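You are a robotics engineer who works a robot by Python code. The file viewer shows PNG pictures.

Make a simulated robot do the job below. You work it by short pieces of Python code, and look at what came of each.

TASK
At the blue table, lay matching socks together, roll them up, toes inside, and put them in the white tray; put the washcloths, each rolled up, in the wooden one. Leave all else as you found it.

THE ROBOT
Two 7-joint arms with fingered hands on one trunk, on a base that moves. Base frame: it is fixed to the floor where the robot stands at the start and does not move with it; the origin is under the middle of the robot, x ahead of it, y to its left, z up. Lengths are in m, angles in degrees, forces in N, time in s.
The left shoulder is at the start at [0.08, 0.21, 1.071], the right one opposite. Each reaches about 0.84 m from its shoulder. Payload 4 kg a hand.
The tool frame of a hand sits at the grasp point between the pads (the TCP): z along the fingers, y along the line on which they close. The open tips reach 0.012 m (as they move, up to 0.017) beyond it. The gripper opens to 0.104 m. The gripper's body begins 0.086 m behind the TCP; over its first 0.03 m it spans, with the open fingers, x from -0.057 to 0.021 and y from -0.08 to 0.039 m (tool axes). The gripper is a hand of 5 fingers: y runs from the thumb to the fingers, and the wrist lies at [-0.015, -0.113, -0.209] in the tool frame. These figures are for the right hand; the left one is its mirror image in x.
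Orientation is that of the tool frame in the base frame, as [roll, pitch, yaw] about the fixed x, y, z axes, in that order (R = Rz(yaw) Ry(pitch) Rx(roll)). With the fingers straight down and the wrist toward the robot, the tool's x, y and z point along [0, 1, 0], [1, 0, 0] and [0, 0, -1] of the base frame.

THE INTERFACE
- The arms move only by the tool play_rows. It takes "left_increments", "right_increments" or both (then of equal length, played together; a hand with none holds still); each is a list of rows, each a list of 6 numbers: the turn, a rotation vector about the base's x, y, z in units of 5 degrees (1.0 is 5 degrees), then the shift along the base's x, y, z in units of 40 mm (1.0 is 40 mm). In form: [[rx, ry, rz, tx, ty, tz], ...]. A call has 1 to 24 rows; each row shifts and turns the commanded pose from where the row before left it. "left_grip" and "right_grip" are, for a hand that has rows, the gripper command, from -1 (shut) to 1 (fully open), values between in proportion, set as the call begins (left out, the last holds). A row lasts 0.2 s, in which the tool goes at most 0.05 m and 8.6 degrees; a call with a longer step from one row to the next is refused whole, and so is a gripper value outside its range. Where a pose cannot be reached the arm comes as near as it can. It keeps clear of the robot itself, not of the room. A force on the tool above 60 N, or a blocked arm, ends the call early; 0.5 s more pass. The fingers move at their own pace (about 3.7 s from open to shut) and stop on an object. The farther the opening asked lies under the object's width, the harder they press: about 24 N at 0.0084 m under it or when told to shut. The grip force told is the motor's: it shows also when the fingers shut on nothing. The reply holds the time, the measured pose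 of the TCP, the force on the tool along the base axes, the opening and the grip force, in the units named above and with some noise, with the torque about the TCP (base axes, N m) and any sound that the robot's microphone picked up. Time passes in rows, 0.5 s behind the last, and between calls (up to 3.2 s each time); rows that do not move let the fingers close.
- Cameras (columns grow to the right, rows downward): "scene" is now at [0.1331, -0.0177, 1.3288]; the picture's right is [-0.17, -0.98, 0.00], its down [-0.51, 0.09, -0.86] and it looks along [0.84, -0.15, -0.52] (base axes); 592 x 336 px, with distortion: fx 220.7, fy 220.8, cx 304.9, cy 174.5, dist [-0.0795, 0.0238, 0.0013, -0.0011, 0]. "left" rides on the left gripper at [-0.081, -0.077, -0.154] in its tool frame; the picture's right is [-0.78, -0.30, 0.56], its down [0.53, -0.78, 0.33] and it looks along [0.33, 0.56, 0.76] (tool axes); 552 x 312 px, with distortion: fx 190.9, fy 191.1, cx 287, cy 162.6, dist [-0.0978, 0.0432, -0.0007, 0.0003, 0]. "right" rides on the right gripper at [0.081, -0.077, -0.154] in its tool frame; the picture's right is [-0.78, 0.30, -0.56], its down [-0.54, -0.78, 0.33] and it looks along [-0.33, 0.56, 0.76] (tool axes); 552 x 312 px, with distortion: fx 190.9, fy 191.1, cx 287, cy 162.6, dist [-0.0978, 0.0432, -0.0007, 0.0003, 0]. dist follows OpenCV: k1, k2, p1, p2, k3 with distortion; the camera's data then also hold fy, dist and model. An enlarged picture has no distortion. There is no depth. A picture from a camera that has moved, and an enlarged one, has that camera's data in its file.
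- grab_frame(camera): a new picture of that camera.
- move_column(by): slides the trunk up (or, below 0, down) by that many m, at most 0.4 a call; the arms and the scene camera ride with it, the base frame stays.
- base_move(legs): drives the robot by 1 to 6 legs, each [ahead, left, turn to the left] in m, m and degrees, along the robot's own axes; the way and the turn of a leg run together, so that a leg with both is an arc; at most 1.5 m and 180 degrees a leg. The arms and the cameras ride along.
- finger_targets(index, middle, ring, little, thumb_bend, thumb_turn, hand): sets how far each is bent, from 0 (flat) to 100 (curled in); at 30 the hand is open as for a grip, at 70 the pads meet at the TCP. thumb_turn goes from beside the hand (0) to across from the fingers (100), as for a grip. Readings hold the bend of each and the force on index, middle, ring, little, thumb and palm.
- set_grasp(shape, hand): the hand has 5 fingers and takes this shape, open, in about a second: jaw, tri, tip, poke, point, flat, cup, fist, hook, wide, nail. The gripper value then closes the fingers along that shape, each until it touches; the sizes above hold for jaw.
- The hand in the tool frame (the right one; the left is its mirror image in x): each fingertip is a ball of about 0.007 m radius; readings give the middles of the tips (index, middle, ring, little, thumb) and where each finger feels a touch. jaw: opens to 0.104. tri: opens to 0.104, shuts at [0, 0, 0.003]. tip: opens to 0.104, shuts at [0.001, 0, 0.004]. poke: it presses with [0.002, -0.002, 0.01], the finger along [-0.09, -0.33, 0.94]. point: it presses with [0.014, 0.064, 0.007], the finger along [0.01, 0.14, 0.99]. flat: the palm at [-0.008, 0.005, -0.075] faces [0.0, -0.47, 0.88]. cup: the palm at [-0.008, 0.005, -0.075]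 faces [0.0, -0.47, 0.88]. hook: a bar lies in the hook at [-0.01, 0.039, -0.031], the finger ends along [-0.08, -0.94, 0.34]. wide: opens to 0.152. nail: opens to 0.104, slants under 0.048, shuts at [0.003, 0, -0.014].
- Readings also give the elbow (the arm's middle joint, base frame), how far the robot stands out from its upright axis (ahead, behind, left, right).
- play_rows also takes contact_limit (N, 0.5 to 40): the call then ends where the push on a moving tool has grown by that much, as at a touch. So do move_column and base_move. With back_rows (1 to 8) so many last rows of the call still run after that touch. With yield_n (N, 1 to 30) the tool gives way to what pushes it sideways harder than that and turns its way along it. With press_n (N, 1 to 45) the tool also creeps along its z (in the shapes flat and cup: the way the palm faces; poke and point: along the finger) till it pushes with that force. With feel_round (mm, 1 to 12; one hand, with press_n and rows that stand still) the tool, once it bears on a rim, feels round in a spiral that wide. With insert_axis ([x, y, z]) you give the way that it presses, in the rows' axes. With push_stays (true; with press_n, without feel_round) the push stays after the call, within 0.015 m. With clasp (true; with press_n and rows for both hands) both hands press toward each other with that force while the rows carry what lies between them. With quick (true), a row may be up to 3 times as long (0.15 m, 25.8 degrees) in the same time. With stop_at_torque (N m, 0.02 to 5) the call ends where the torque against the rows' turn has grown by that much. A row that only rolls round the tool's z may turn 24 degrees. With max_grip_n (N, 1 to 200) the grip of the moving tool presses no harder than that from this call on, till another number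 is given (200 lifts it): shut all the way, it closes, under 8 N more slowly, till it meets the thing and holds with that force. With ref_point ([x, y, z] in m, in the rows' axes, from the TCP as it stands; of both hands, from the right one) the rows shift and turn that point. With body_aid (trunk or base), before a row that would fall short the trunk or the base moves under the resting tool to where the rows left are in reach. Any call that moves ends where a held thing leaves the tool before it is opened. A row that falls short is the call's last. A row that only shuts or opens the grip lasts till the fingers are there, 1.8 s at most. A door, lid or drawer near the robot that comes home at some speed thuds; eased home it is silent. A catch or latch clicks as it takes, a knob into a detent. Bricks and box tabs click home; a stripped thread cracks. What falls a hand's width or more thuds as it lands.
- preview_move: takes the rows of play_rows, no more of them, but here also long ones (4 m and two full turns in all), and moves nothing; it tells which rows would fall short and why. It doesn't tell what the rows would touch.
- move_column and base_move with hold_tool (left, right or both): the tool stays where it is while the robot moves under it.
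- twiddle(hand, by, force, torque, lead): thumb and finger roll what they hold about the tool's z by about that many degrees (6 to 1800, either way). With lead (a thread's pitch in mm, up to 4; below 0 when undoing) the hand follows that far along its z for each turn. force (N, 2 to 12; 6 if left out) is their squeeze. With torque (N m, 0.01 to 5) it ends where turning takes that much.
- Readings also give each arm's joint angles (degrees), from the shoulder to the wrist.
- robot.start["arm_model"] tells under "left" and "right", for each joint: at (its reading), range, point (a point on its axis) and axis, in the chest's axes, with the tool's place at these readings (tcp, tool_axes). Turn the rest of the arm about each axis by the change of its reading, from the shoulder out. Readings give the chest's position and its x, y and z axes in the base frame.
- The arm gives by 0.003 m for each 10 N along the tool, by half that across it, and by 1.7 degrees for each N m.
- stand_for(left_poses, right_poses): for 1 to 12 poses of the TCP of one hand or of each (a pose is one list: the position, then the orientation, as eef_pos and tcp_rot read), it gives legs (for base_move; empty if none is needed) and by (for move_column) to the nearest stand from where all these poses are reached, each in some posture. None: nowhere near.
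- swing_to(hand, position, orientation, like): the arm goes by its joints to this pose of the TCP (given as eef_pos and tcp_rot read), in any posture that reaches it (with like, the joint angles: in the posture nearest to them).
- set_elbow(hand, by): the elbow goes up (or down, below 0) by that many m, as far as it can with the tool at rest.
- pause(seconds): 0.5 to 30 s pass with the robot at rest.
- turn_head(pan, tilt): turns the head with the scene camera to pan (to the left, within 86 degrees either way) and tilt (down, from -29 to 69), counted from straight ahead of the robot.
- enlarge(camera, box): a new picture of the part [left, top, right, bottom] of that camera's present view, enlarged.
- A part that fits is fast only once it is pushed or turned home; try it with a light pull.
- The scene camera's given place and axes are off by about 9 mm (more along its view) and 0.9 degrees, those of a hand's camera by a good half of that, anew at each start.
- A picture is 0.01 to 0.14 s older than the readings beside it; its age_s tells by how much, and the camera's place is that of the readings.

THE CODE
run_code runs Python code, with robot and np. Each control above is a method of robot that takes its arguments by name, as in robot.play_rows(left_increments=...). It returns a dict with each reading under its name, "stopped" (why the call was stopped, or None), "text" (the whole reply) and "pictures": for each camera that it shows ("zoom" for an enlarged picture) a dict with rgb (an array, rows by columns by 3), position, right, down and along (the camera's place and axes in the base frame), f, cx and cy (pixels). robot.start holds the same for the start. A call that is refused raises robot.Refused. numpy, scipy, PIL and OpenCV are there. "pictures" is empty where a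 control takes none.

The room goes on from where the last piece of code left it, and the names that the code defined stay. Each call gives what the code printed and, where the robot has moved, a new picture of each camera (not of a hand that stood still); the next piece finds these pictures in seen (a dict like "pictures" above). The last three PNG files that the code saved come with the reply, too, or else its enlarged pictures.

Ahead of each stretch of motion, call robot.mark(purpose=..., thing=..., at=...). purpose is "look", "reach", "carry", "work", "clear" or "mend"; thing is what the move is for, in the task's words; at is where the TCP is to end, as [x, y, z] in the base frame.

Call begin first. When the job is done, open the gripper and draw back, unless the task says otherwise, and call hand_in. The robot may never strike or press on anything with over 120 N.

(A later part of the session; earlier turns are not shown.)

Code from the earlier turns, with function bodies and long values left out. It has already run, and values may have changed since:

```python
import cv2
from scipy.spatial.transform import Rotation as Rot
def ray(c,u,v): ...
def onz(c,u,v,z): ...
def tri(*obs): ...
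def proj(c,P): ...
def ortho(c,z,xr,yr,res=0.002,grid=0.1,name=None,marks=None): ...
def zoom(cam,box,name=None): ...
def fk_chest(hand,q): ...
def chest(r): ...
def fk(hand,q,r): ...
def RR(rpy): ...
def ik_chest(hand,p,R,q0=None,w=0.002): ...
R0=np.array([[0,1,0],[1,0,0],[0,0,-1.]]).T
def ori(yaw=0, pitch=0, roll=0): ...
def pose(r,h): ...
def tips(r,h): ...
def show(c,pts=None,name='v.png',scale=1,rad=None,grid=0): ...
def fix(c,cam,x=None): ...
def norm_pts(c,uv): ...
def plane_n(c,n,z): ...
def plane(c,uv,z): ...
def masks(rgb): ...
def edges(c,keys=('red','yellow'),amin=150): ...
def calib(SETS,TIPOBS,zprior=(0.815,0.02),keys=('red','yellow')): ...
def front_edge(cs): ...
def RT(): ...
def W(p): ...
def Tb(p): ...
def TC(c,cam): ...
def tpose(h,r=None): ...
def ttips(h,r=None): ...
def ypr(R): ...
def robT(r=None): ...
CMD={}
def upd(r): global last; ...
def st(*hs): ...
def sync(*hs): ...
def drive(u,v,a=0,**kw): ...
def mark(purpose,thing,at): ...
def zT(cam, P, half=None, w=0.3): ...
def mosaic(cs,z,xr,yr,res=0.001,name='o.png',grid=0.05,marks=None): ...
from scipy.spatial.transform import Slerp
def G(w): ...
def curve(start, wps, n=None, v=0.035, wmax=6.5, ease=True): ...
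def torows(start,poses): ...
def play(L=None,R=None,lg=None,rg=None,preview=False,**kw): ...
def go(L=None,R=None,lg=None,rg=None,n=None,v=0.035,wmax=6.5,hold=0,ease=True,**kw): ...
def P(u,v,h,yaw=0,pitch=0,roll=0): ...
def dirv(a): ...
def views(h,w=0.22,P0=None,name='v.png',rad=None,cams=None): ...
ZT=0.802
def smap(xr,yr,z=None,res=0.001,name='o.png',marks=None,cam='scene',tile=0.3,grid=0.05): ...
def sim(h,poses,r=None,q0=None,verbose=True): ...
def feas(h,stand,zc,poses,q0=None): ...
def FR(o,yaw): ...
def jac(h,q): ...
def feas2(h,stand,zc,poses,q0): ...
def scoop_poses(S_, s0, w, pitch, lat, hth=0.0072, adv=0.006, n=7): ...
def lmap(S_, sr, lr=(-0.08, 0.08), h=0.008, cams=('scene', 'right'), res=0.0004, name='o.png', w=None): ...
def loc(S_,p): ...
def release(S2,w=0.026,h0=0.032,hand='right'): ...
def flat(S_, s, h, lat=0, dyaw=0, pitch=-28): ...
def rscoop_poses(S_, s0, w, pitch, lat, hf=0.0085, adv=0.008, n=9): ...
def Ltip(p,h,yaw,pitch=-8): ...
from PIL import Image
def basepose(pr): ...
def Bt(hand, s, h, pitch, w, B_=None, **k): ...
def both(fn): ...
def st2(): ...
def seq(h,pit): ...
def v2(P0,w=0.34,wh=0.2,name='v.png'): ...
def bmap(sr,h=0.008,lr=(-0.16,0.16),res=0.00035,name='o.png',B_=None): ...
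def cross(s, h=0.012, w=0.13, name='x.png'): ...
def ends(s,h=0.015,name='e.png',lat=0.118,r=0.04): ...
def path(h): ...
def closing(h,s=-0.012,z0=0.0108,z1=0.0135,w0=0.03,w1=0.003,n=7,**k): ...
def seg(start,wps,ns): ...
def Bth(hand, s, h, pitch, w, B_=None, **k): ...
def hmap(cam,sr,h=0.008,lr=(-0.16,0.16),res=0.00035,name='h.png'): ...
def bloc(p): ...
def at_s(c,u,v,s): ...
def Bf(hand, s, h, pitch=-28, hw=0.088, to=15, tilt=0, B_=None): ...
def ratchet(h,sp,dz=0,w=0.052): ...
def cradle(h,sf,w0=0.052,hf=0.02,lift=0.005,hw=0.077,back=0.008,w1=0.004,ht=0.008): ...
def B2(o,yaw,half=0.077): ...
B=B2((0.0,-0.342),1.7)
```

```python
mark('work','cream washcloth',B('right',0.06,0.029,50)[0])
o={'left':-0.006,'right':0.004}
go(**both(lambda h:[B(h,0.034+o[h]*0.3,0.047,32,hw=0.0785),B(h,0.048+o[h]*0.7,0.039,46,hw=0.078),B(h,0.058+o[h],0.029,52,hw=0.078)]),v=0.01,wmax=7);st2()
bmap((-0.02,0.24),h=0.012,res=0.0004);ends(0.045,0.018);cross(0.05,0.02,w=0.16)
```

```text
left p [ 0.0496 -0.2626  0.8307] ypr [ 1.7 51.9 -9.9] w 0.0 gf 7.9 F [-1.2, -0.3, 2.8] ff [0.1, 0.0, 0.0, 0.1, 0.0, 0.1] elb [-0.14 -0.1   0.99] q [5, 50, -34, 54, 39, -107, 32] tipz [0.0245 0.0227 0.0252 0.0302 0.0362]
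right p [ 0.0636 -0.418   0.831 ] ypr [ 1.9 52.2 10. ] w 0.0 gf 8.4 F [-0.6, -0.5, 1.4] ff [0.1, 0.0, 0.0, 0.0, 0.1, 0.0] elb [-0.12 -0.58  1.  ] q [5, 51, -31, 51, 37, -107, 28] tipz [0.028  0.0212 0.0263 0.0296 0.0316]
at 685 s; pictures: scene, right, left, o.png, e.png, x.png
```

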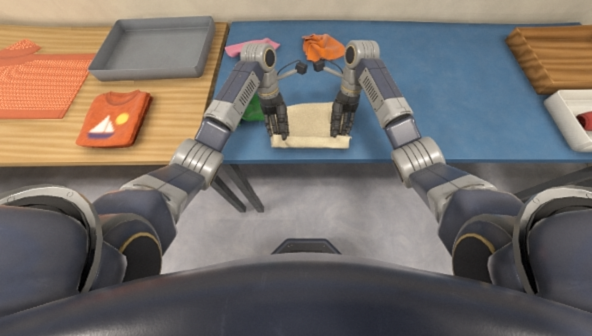

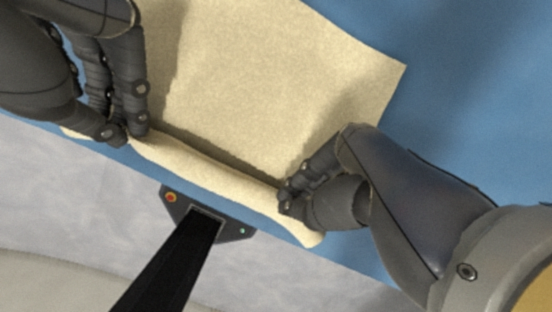

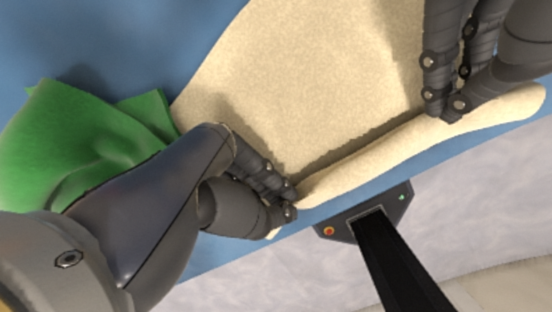

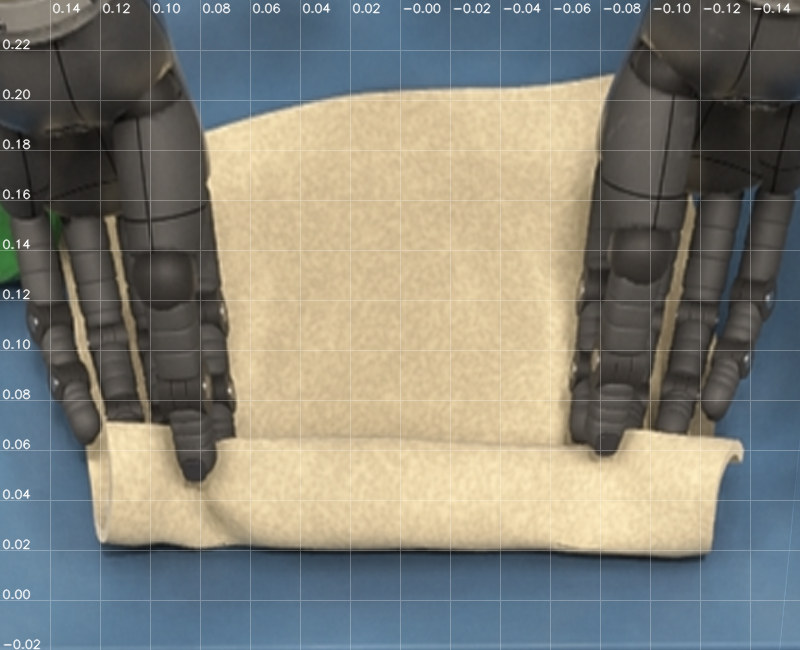

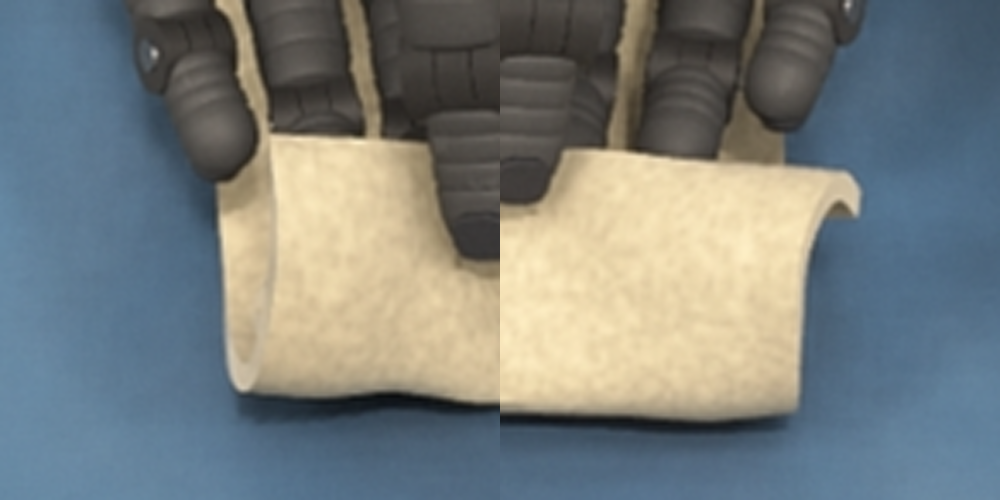

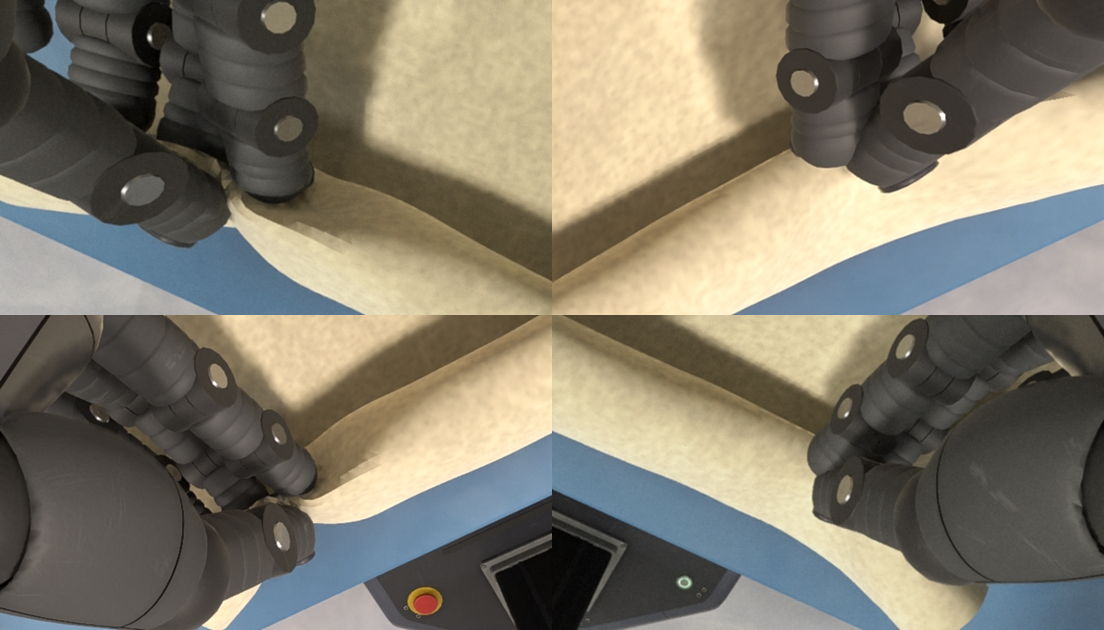

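```python
sp={'left':0.013,'right':0.034};hw={'left':0.084,'right':0.072}
go(**both(lambda h:[B(h,sp[h],0.027,50,hw=hw[h])]),n=6)
REL=[(0.003,0.022,48,0.005),(0.009,0.021,43,0.011),(0.016,0.02,36,0.016),(0.024,0.02,29,0.022),(0.031,0.022,22,0.026),(0.035,0.028,15,0.03),(0.034,0.035,9,0.03),(0.028,0.039,4,0.03)]
play(**both(lambda h:[Bt(h,sp[h]+s,z,p,w,hw=hw[h]) for s,z,p,w in REL]),lg=G(0.03),rg=G(0.03));st2()
bmap((-0.04,0.24),h=0.008,res=0.0004);cross(0.02,0.012,w=0.16)
```

```text
left p [ 0.0164 -0.2567  0.8464] ypr [-7.   3.7 -7.6] w 0.0307 gf 0.1 F [0.4, -1.0, -0.7] ff [0.0, 0.0, 0.0, 0.0, 0.0, 0.0] elb [-0.31 -0.09  0.9 ] q [27, 13, -48, 109, 8, -84, 19] tipz [0.0402 0.0371 0.0389 0.0501 0.0432]
right p [ 0.0412 -0.413   0.8471] ypr [10.7  3.8  7.5] w 0.0301 gf 0.0 F [-0.8, 1.3, -0.2] ff [0.0, 0.1, 0.0, 0.1, 0.1, 0.0] elb [-0.28 -0.59  0.91] q [23, 17, -44, 105, 10, -83, 18] tipz [0.0402 0.0384 0.0403 0.0507 0.0437]
at 691 s; pictures: scene, right, left, o.png, x.png
```

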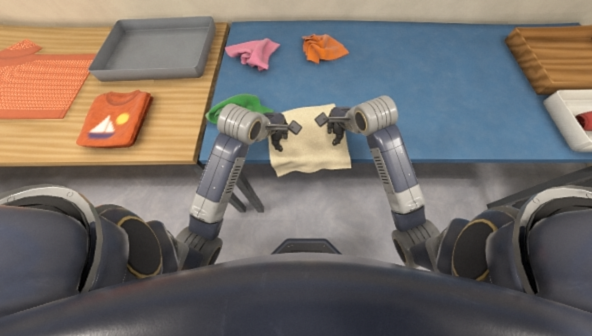

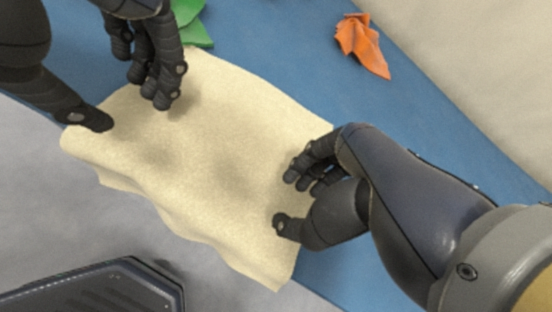

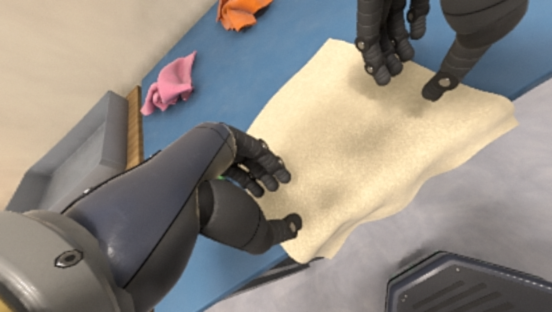

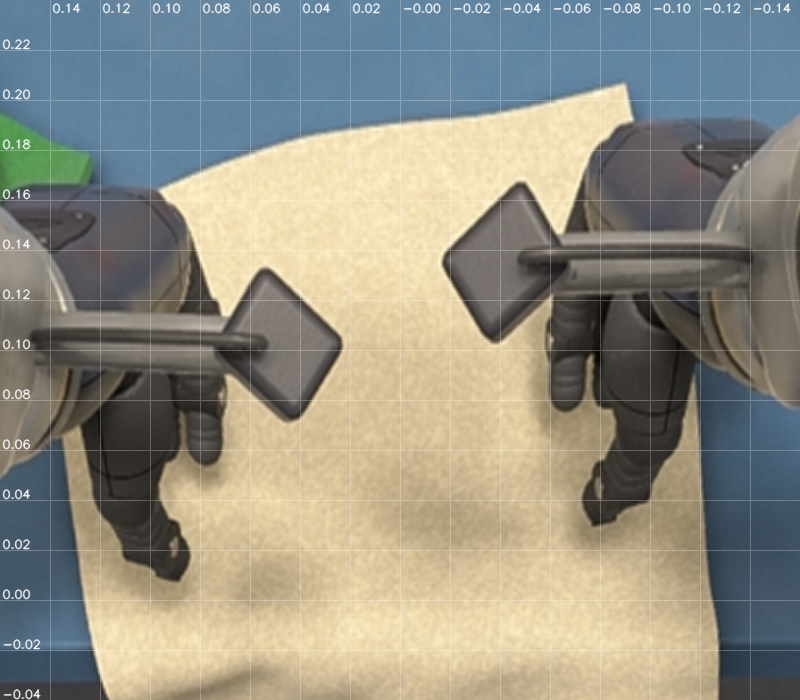

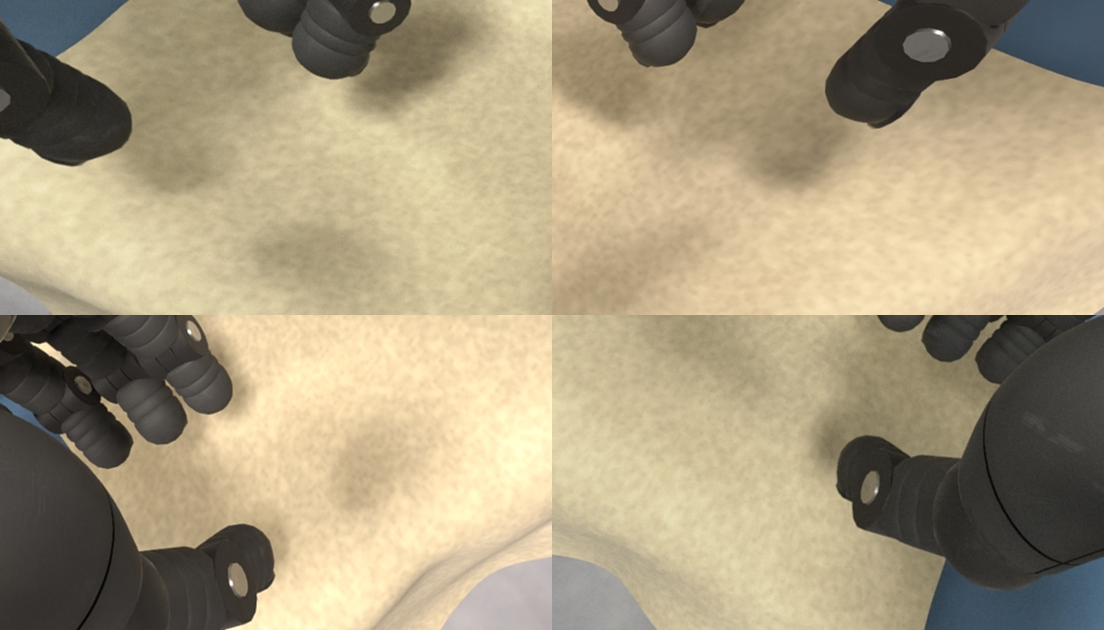

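```python
hmap('right',(0.08,0.26),h=0.004,lr=(-0.14,0.22),name='h.png',res=0.0004);bmap((0.08,0.26),h=0.004,lr=(-0.14,0.22),res=0.0004)
```

```text
at 691 s; pictures: h.png, o.png
```

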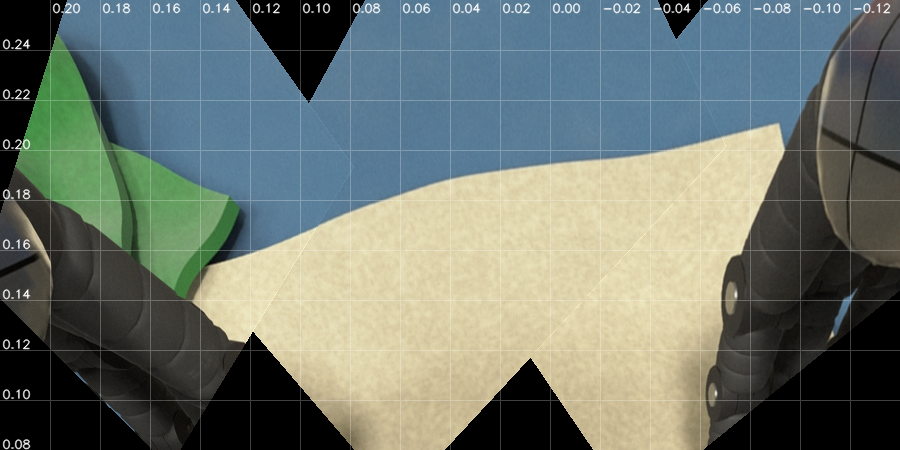

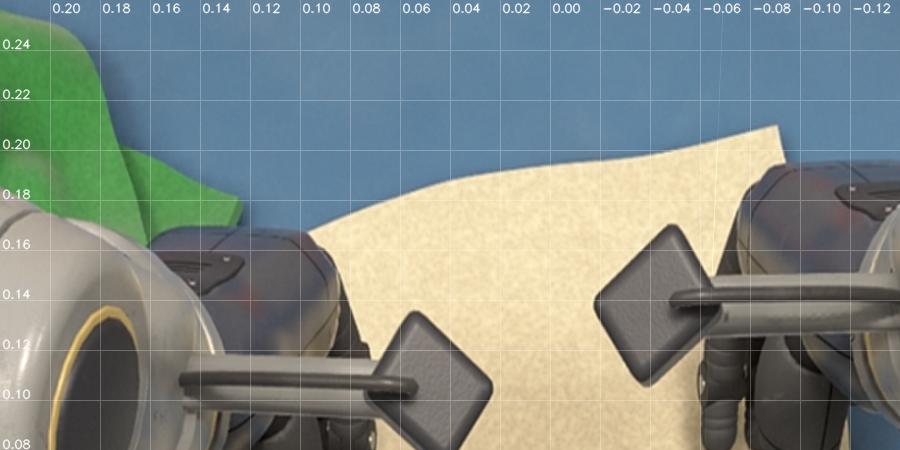

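```python
def B2(o,yaw,half=0.073):
    o=np.array([o[0],o[1],0.]);d=dirv(yaw);l=dirv(yaw+90)
    def B(hand,s,h,pitch=0,hw=None,to=None,le=None):
        k=1 if hand=='right' else -1;hw=half if hw is None else hw;f=np.clip(pitch/45,0,1)
        to=10-10*f if to is None else to;le=7+5.5*f if le is None else le
        p=o+s*d-k*hw*l;p[2]=ZT+h
        E=lambda a,x:Rot.from_euler(a,x,degrees=True).as_matrix()
        return (p,E('z',yaw)@E('y',pitch)@E('z',k*to)@E('x',k*le)@R0)
    return B
def bT(s,l): return (B('left',s,0,hw=l)[0])[:2]
C=B2(bT(0.179,0.033),15)
mark('mend','cream washcloth',C('right',-0.04,0.012)[0])
hz={'left':0.0068,'right':0.0076}
go(**both(lambda h:[Bt(h,-0.03,0.04,0,0.03,C),Bt(h,-0.0175,0.025,-2,0.03,C),Bt(h,-0.0175,hz[h],-2,0.03,C)]),v=0.018);st2()
play(**both(lambda h:[CMD[h]]*7),lg=-1,rg=-1,max_grip_n=9);st2()
def cross(s=None,h=None,w=0.13,name='x.png'):
    # each hand seen by the other hand's camera (top) and by its own (bottom)
    pt=lambda t:tpose(t)[0]-[0,0,0.005] if s is None else B(t,s,h)[0]
    ims=[show(zT(c,pt(t),w=w),None,None) for c,t in (('right','left'),('left','right'),('left','left'),('right','right'))]
    Image.fromarray(np.vstack([np.hstack(ims[:2]),np.hstack(ims[2:])])).save(name)
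cross(w=0.15)
```

```text
left p [ 0.1202 -0.2436  0.8139] ypr [ 5.  -2.  -6.5] w 0.0309 gf 0.0 F [-0.5, -0.8, 5.8] ff [0.1, 0.1, 0.0, 0.1, 0.0, 0.1] elb [-0.25 -0.08  0.92] q [20, 25, -47, 88, 2, -69, 36] tipz [0.0097 0.007  0.0091 0.0208 0.0084]
right p [ 0.1585 -0.3847  0.8153] ypr [25.  -2.1  6.7] w 0.0302 gf 0.0 F [0.4, -0.9, 5.5] ff [0.0, 0.1, 0.1, 0.0, 0.1, 0.0] elb [-0.19 -0.61  0.94] q [16, 34, -42, 75, 28, -62, 2] tipz [0.0105 0.009  0.0114 0.022  0.0095]
left p [ 0.1204 -0.2446  0.8144] ypr [ 4.9 -2.1 -6.6] w 0.0 gf 9.1 F [0.6, -3.0, 6.4] ff [0.0, 0.0, 0.0, 0.0, 0.1, 0.1] elb [-0.25 -0.08  0.92] q [20, 25, -47, 88, 2, -69, 36] tipz [0.0091 0.0073 0.0097 0.019  0.0076]
right p [ 0.158  -0.3835  0.8158] ypr [25.1 -2.2  6.7] w 0.0 gf 9.2 F [-0.7, 1.0, 5.4] ff [0.0, 0.0, 0.0, 0.1, 0.0, 0.0] elb [-0.19 -0.61  0.94] q [16, 34, -42, 75, 28, -62, 2] tipz [0.0105 0.0087 0.0112 0.0202 0.0096]
at 697 s; pictures: scene, right, left, x.png
```

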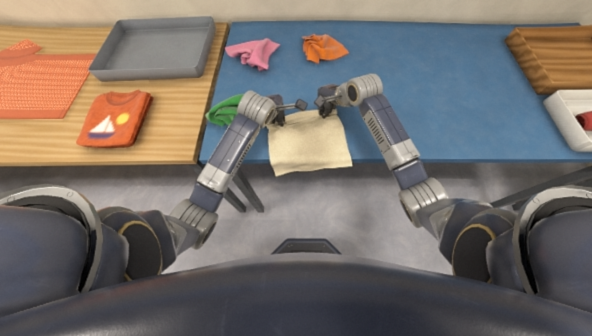

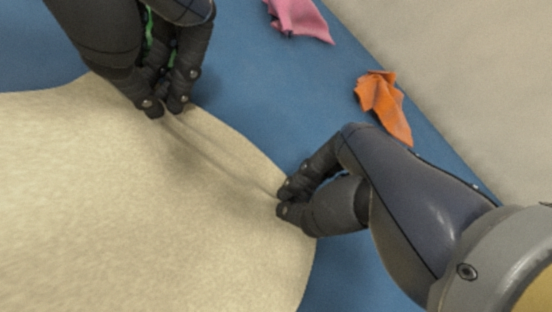

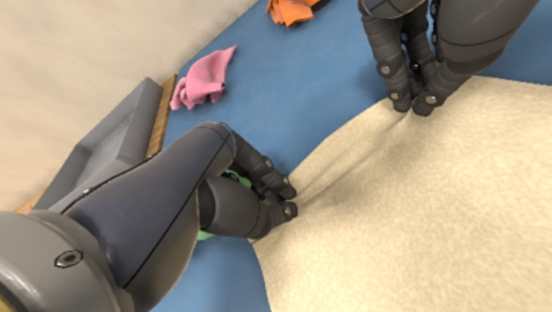

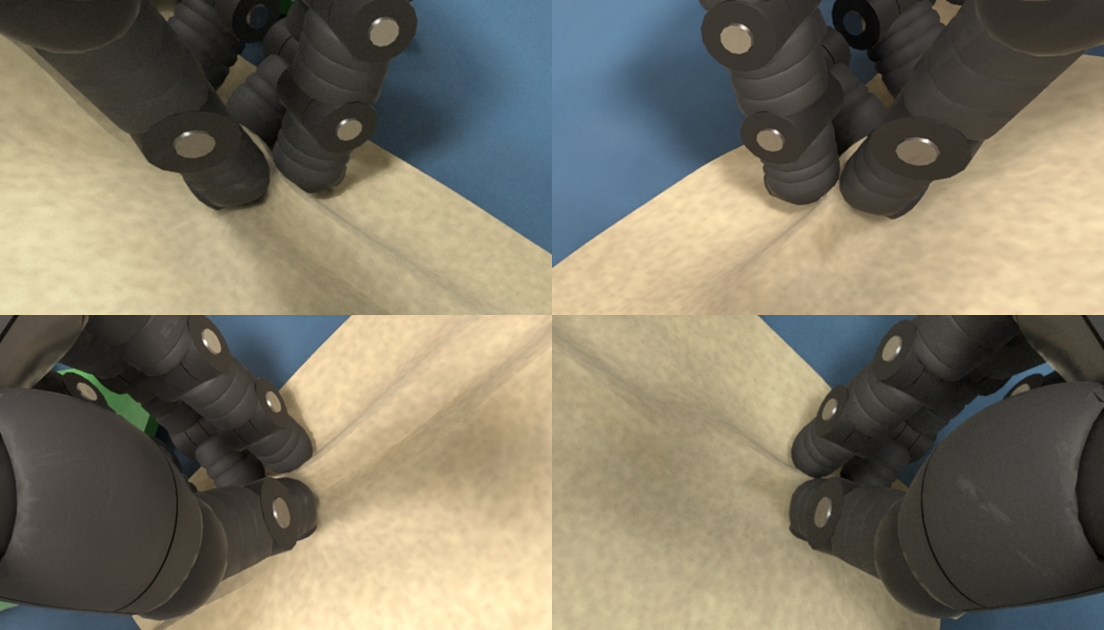

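```python
B=B2((0.001,-0.375),1.7)
mark('carry','cream washcloth',B('right',0.22,0.25)[0])
wp=both(lambda h:[C(h,-0.036,0.06,0),(lambda a,b:((a[0]+b[0])/2,Slerp([0,1],Rot.from_matrix([a[1],b[1]]))(0.5).as_matrix()))(C(h,-0.02,0.16,0),B(h,0.19,0.16,0)),B(h,0.222,0.25,0,hw=0.074)])
go(**wp,v=0.028);st2()
cs=[zT('scene',P(0.2,-0.375,0.13)[0],w=0.55)]
Image.fromarray(cv2.resize(show(cs[0],None,None),(1184,672))).save('v.png');cross(w=0.2)
```

```text
left p [ 0.2203 -0.2954  1.0519] ypr [-8.2  0.3 -6.7] w 0.0 gf 9.4 F [-0.4, -1.7, 0.6] ff [0.0, 0.0, 0.1, 0.1, 0.1, 0.0] elb [-0.08 -0.1   1.08] q [3, 69, -33, 66, 29, -88, 24] tipz [0.2471 0.2445 0.2471 0.2564 0.2455]
right p [ 0.2257 -0.4427  1.0528] ypr [11.4 -0.1  6.8] w 0.0 gf 9.3 F [-0.7, 2.8, 1.2] ff [0.1, 0.0, 0.0, 0.0, 0.1, 0.1] elb [-0.08 -0.62  1.06] q [13, 67, -31, 71, 33, -90, 16] tipz [0.2475 0.2456 0.2482 0.2571 0.2467]
at 704 s; pictures: scene, right, left, v.png, x.png
```

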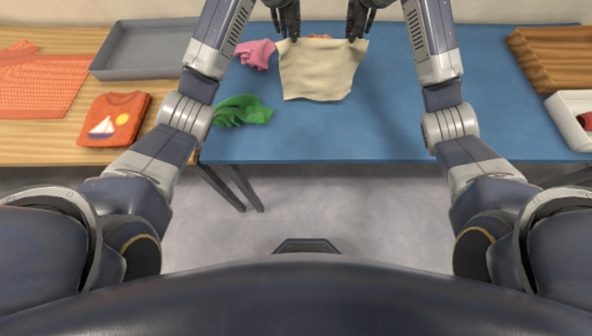

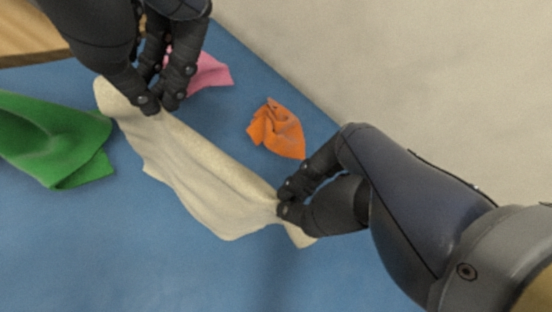

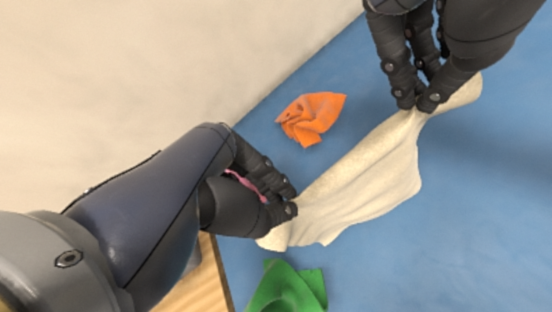

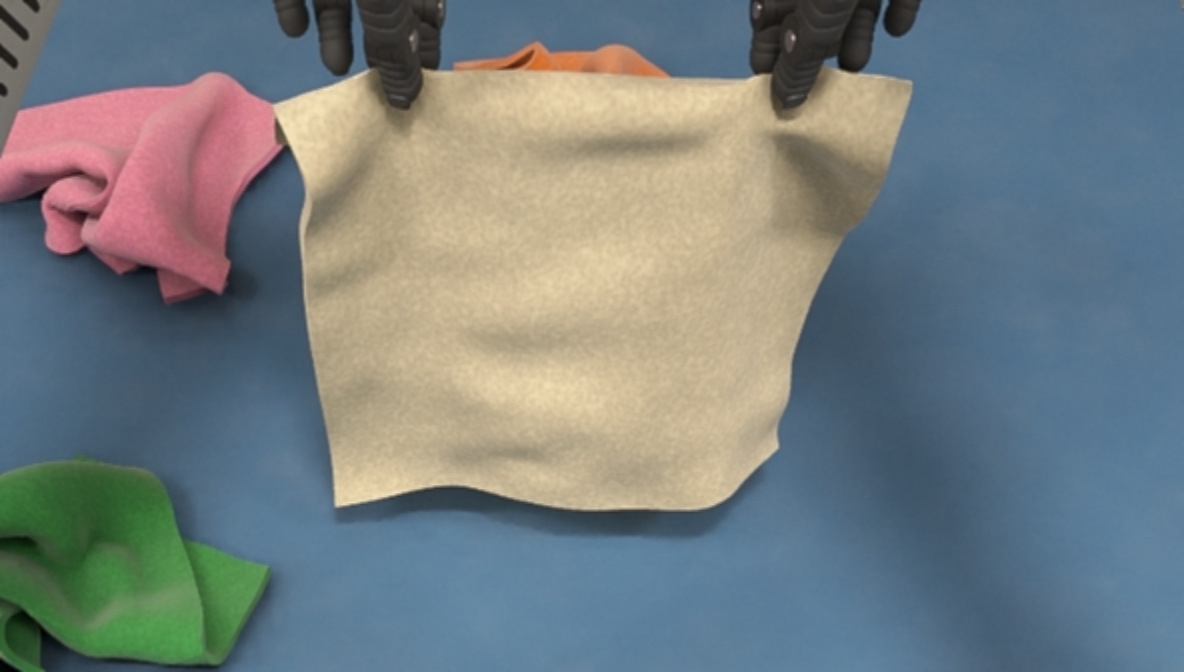

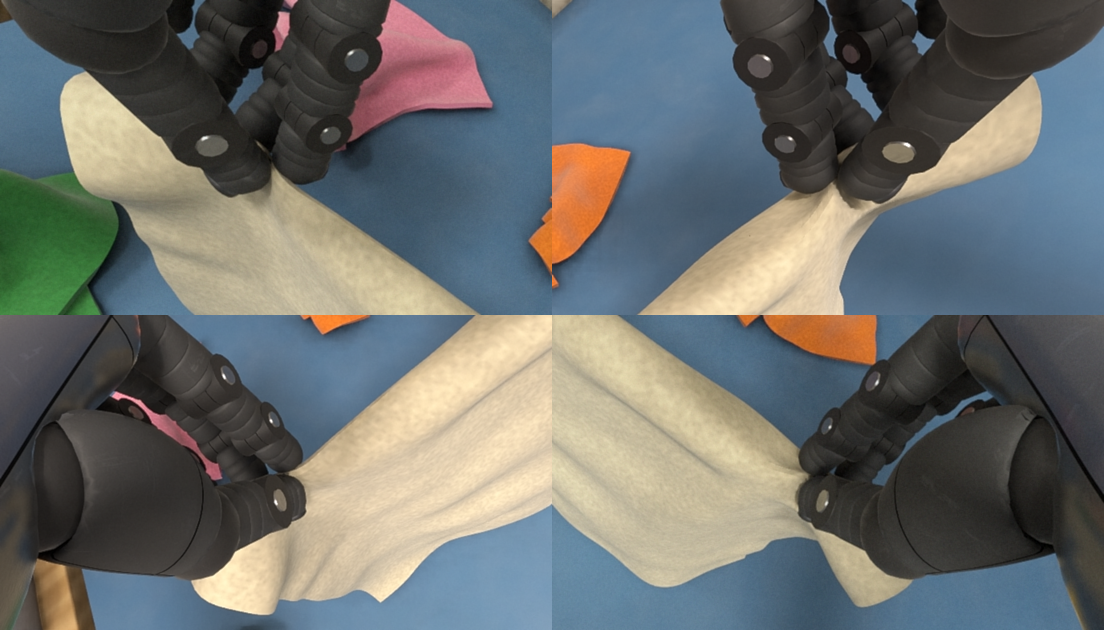

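```python
go(**both(lambda h:[B(h,0.212,0.222,0,hw=0.074),B(h,0.175,0.185,2,hw=0.074),B(h,0.10,0.125,8,hw=0.074),B(h,0.04,0.07,16,hw=0.074),B(h,0.027,0.055,22,hw=0.074)]),v=0.022);st2()
bmap((-0.02,0.28),h=0.004,res=0.0004);cross(w=0.18);ends(0.027,0.045)
```

```text
left p [ 0.0259 -0.3001  0.8562] ypr [ -3.5  21.9 -11.4] w 0.0 gf 8.6 F [1.4, -1.6, 2.1] ff [0.1, 0.0, 0.0, 0.0, 0.0, 0.0] elb [-0.21 -0.09  0.94] q [12, 32, -42, 93, 23, -98, 37] tipz [0.0504 0.0468 0.0495 0.0564 0.0545]
right p [ 0.0297 -0.4479  0.8565] ypr [ 6.9 21.7 11.8] w 0.0 gf 8.5 F [-1.0, 1.3, 0.3] ff [0.0, 0.0, 0.0, 0.0, 0.0, 0.0] elb [-0.23 -0.61  0.93] q [24, 28, -39, 97, 25, -100, 23] tipz [0.051  0.0477 0.0503 0.0561 0.0547]
at 708 s; pictures: scene, right, left, o.png, x.png, e.png
```

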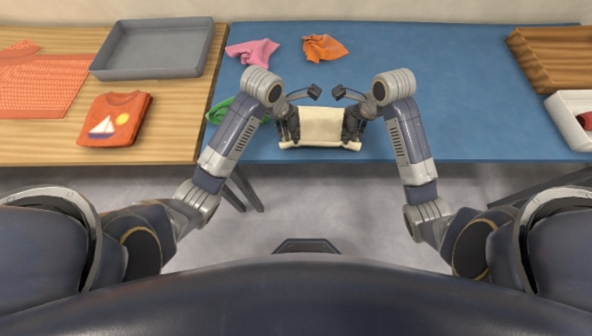

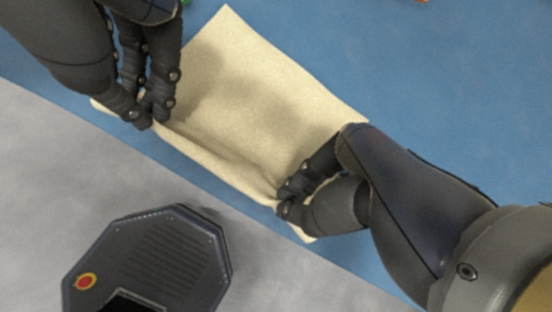

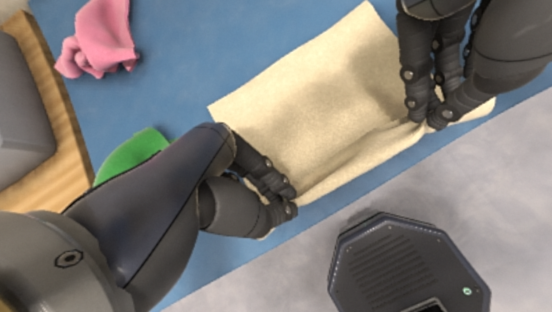

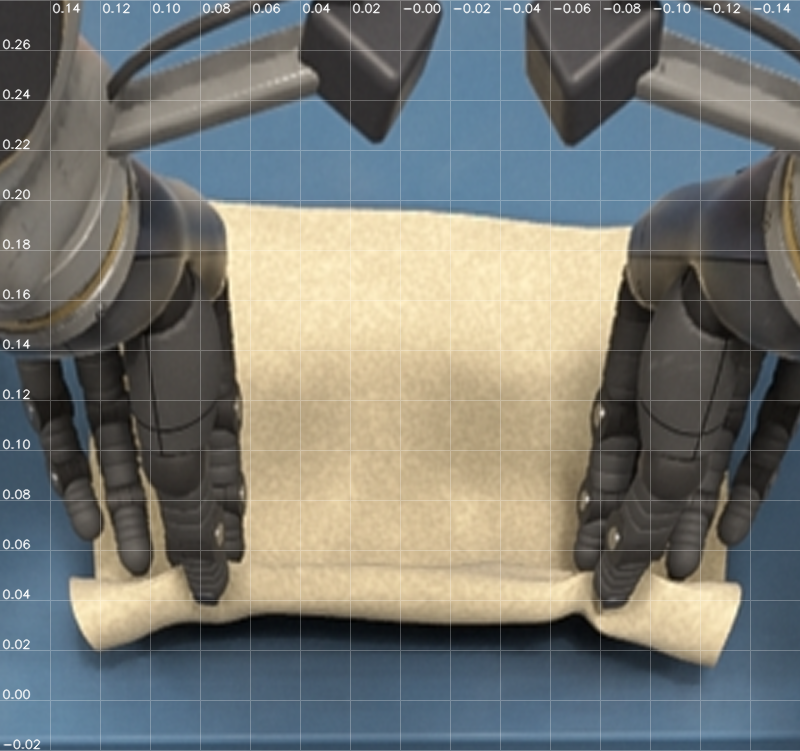

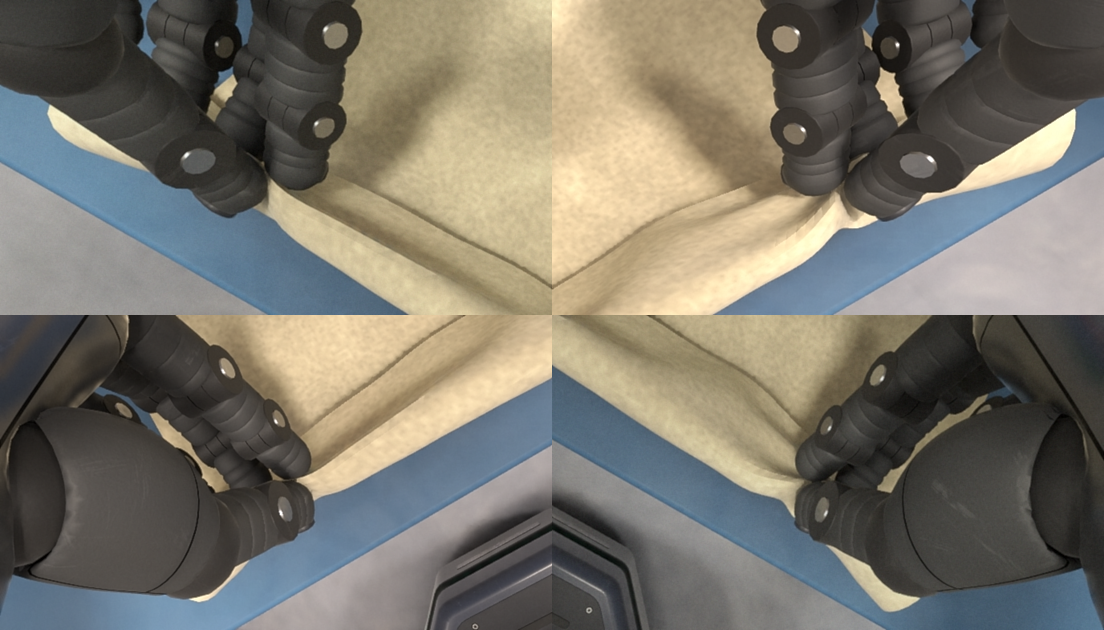

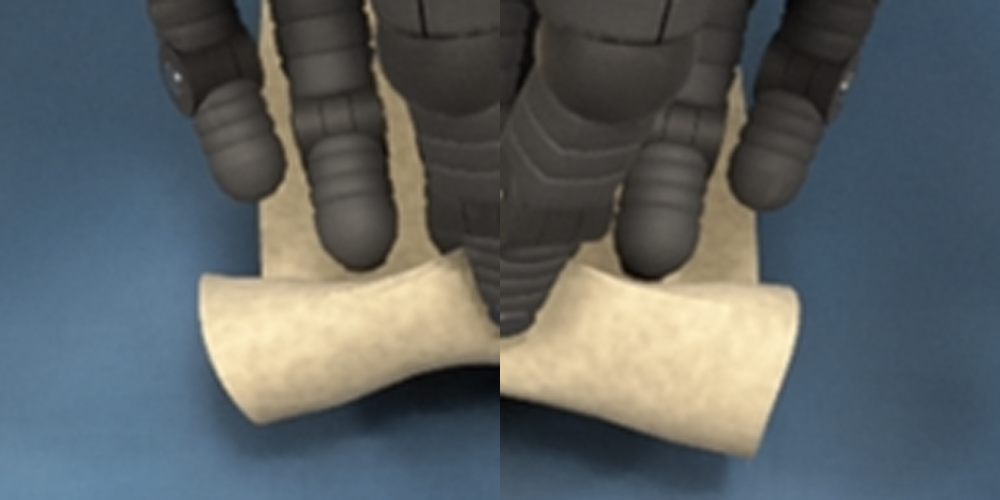

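```python
mark('work','cream washcloth',B('right',0.05,0.028,52)[0])
go(**both(lambda h:[B(h,0.033,0.054,38,hw=0.074),B(h,0.043,0.047,50,hw=0.074),B(h,0.054,0.036,52,hw=0.074),B(h,0.06,0.029,52,hw=0.074)]),v=0.008,wmax=7);st2()
bmap((-0.02,0.22),h=0.012,res=0.0004);cross(w=0.18);ends(0.04,0.018,lat=0.125)
```

```text
left p [ 0.0583 -0.2993  0.8308] ypr [  2.1  52.  -12.1] w 0.0 gf 8.9 F [-1.3, -1.8, 1.0] ff [0.0, 0.1, 0.0, 0.0, 0.0, 0.0] elb [-0.13 -0.12  1.  ] q [0, 52, -33, 49, 40, -104, 36] tipz [0.025  0.0213 0.0256 0.0293 0.0352]
right p [ 0.063 -0.447  0.831] ypr [ 1.6 51.8 12.4] w 0.0 gf 8.9 F [-0.2, 1.9, 0.0] ff [0.1, 0.0, 0.1, 0.1, 0.1, 0.0] elb [-0.13 -0.6   0.99] q [11, 49, -34, 54, 39, -108, 27] tipz [0.0256 0.0228 0.0267 0.029  0.0349]
at 711 s; pictures: scene, right, left, o.png, x.png, e.png
```

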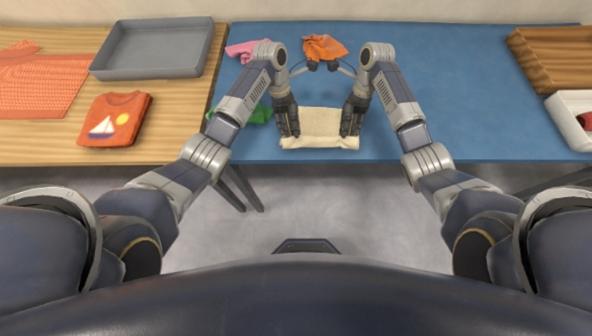

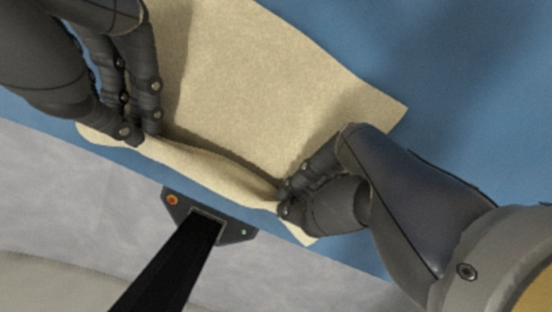

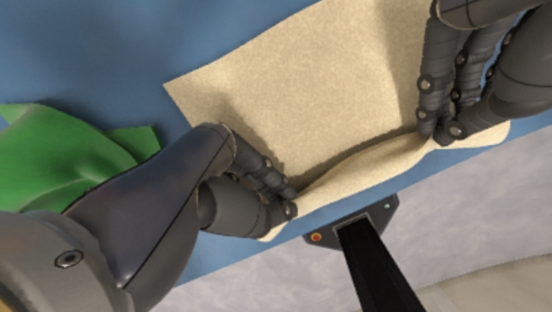

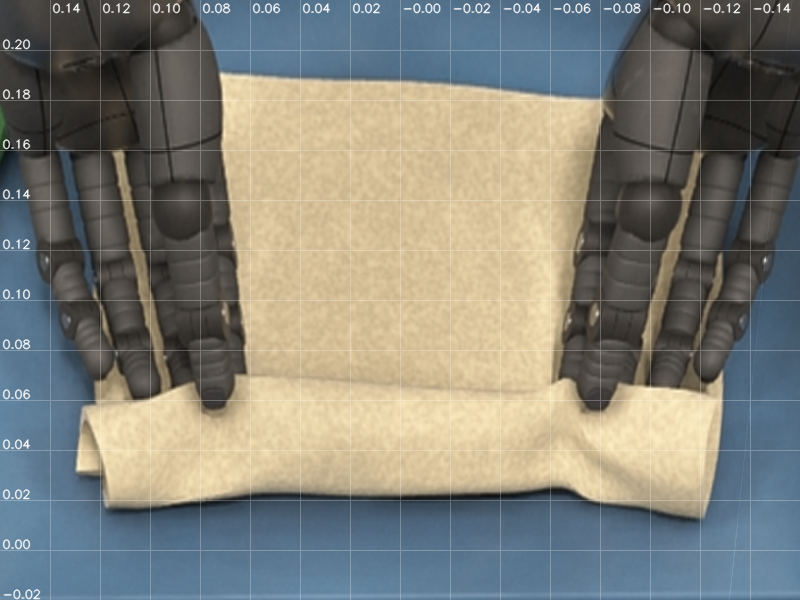

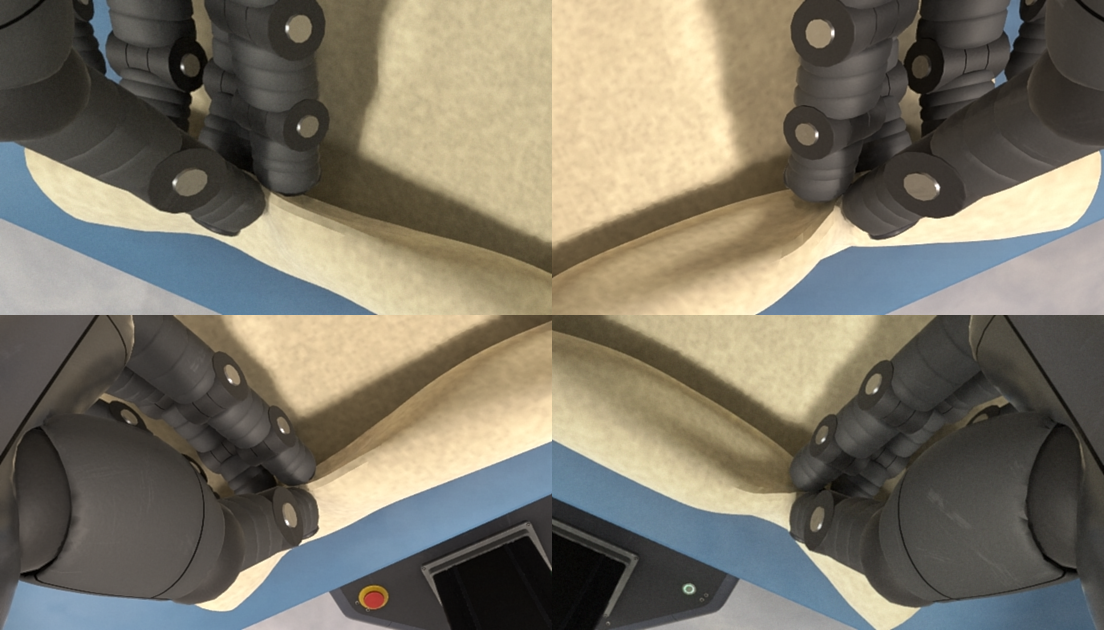

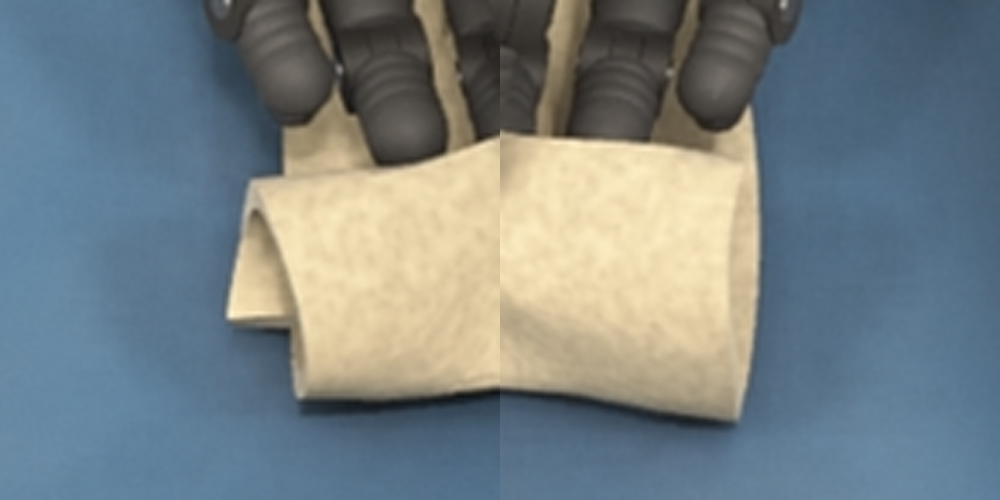

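```python
RAT=[(0.003,0.022,51,0.005),(0.008,0.023,46,0.011),(0.012,0.027,39,0.016),(0.013,0.033,31,0.022),(0.01,0.039,23,0.028),(0.004,0.043,15,0.033),(-0.003,0.044,7,0.034),(-0.008,0.043,-1,0.034),(-0.01,0.04,-9,0.034)]
def ratchet(h,sp,dz=0,w=0.034,tab=0):
    n=len(RAT);ex=np.interp(np.arange(n),[0,3,5,n-1],[0.15,1,0.8,0])*tab
    play(**{'L' if h=='left' else 'R':[Bt(h,sp+s+e,z+dz,p,min(ww,w) if i<6 else w) for i,((s,z,p,ww),e) in enumerate(zip(RAT,ex))],'lg' if h=='left' else 'rg':G(w)})
ratchet('left',0.06);st('left')
hmap('right',(-0.02,0.12),h=0.014);bmap((-0.02,0.12),h=0.012);cross(0.04,0.015,w=0.16)
```

```text
left p [ 0.0236 -0.3012  0.8421] ypr [-8.2 -8.9 -5.3] w 0.0349 gf 0.1 F [1.0, -0.8, -0.3] ff [0.1, 0.0, 0.1, 0.1, 0.1, 0.0] elb [-0.35 -0.11  0.9 ] q [24, 4, -53, 110, -8, -67, 22] tipz [0.0403 0.0395 0.0416 0.0518 0.0334]
at 713 s; pictures: scene, left, h.png, o.png, x.png
```

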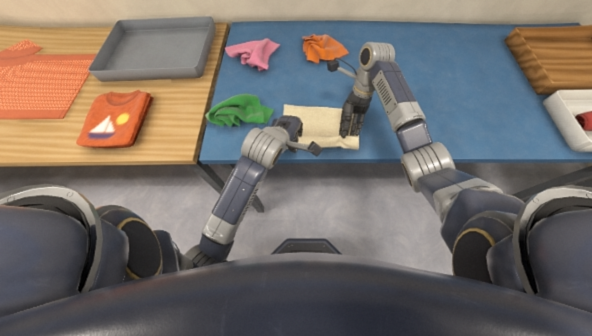

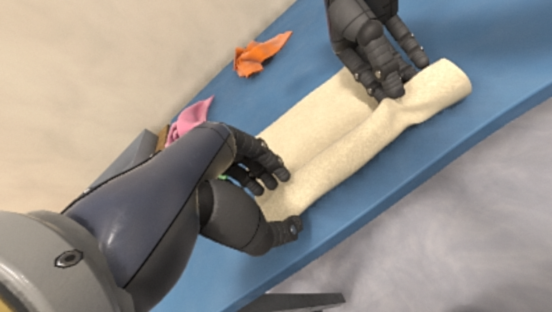

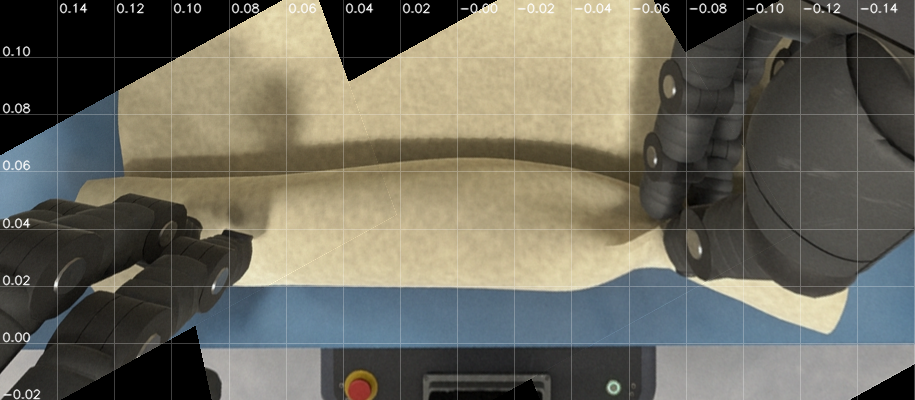

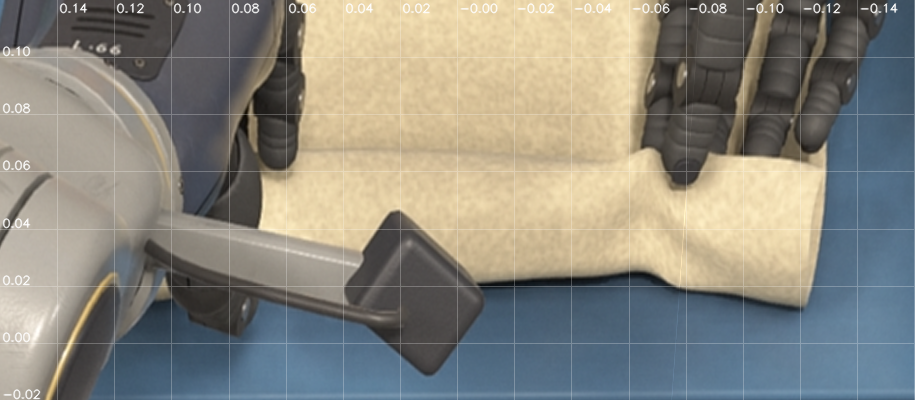

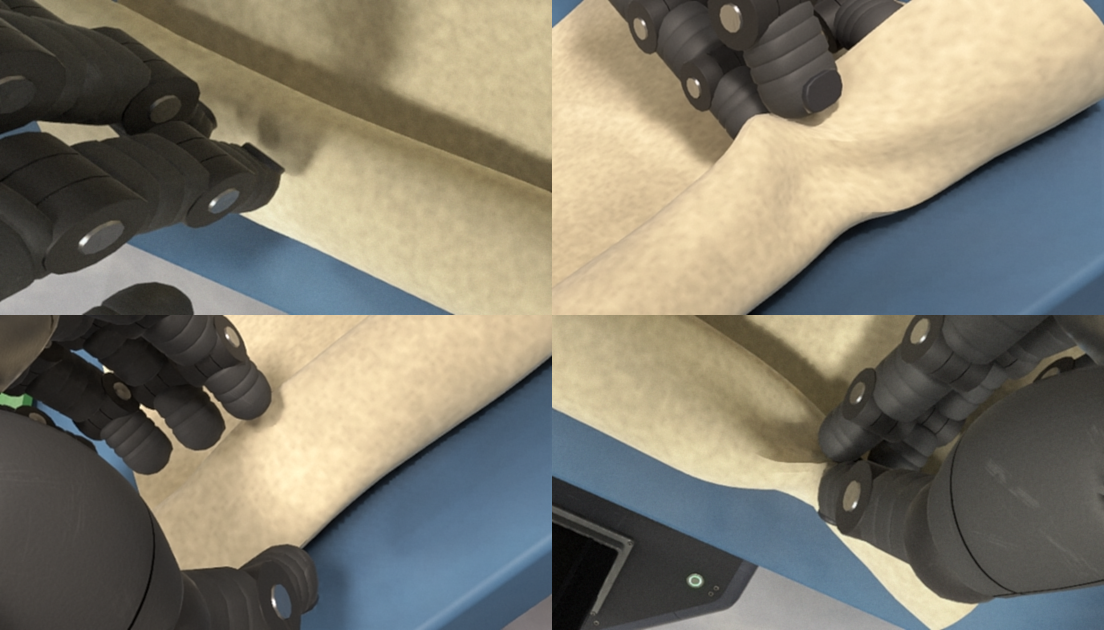

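```python
def scoop(hs,sf,w0=0.034,hf=0.021,lift=0.005,w1=0.004,ht=0.0078,down=3,B_=None):
    # sf: dict of finger places; first down with the thumb on the table behind the roll, then shut with the thumb rising
    pit=lambda zt,zf,w:np.degrees(np.arcsin((zt-zf)/(w+0.015)))
    K=lambda h:'L' if h=='left' else 'R';Gk=lambda h:'lg' if h=='left' else 'rg'
    go(**{K(h):[Bt(h,sf[h],hf,pit(ht,hf,w0),w0,B_)] for h in hs},n=down,ease=False)
    n=int(np.ceil((w0-w1)/0.0056))+1;out={}
    for h in hs:
        out[K(h)]=[];out[Gk(h)]=-1
        for i in range(1,n+1):
            w=max(w1,w0-0.0056*(i-0.3));g=np.clip((w0-0.012-w)/(w0-0.012-w1),0,1)
            zf=hf+lift*g;zt=ht+(hf+lift-0.005-ht)*g
            out[K(h)].append(Bt(h,sf[h]-0.003*g,zf,pit(zt,zf,w),w,B_))
    play(**out,max_grip_n=8)
scoop(['left'],{'left':0.048});st('left');cross(0.04,0.02,w=0.14)
```

```text
left p [ 0.0331 -0.3012  0.8285] ypr [ -8.5 -15.   -4.1] w 0.0 gf 8.1 F [-0.9, -1.2, -0.8] ff [0.1, 0.1, 0.0, 0.0, 0.0, 0.0] elb [-0.38 -0.13  0.9 ] q [25, -3, -52, 107, -14, -55, 19] tipz [0.0232 0.0208 0.0243 0.0356 0.0188]
at 716 s; pictures: scene, left, x.png
```

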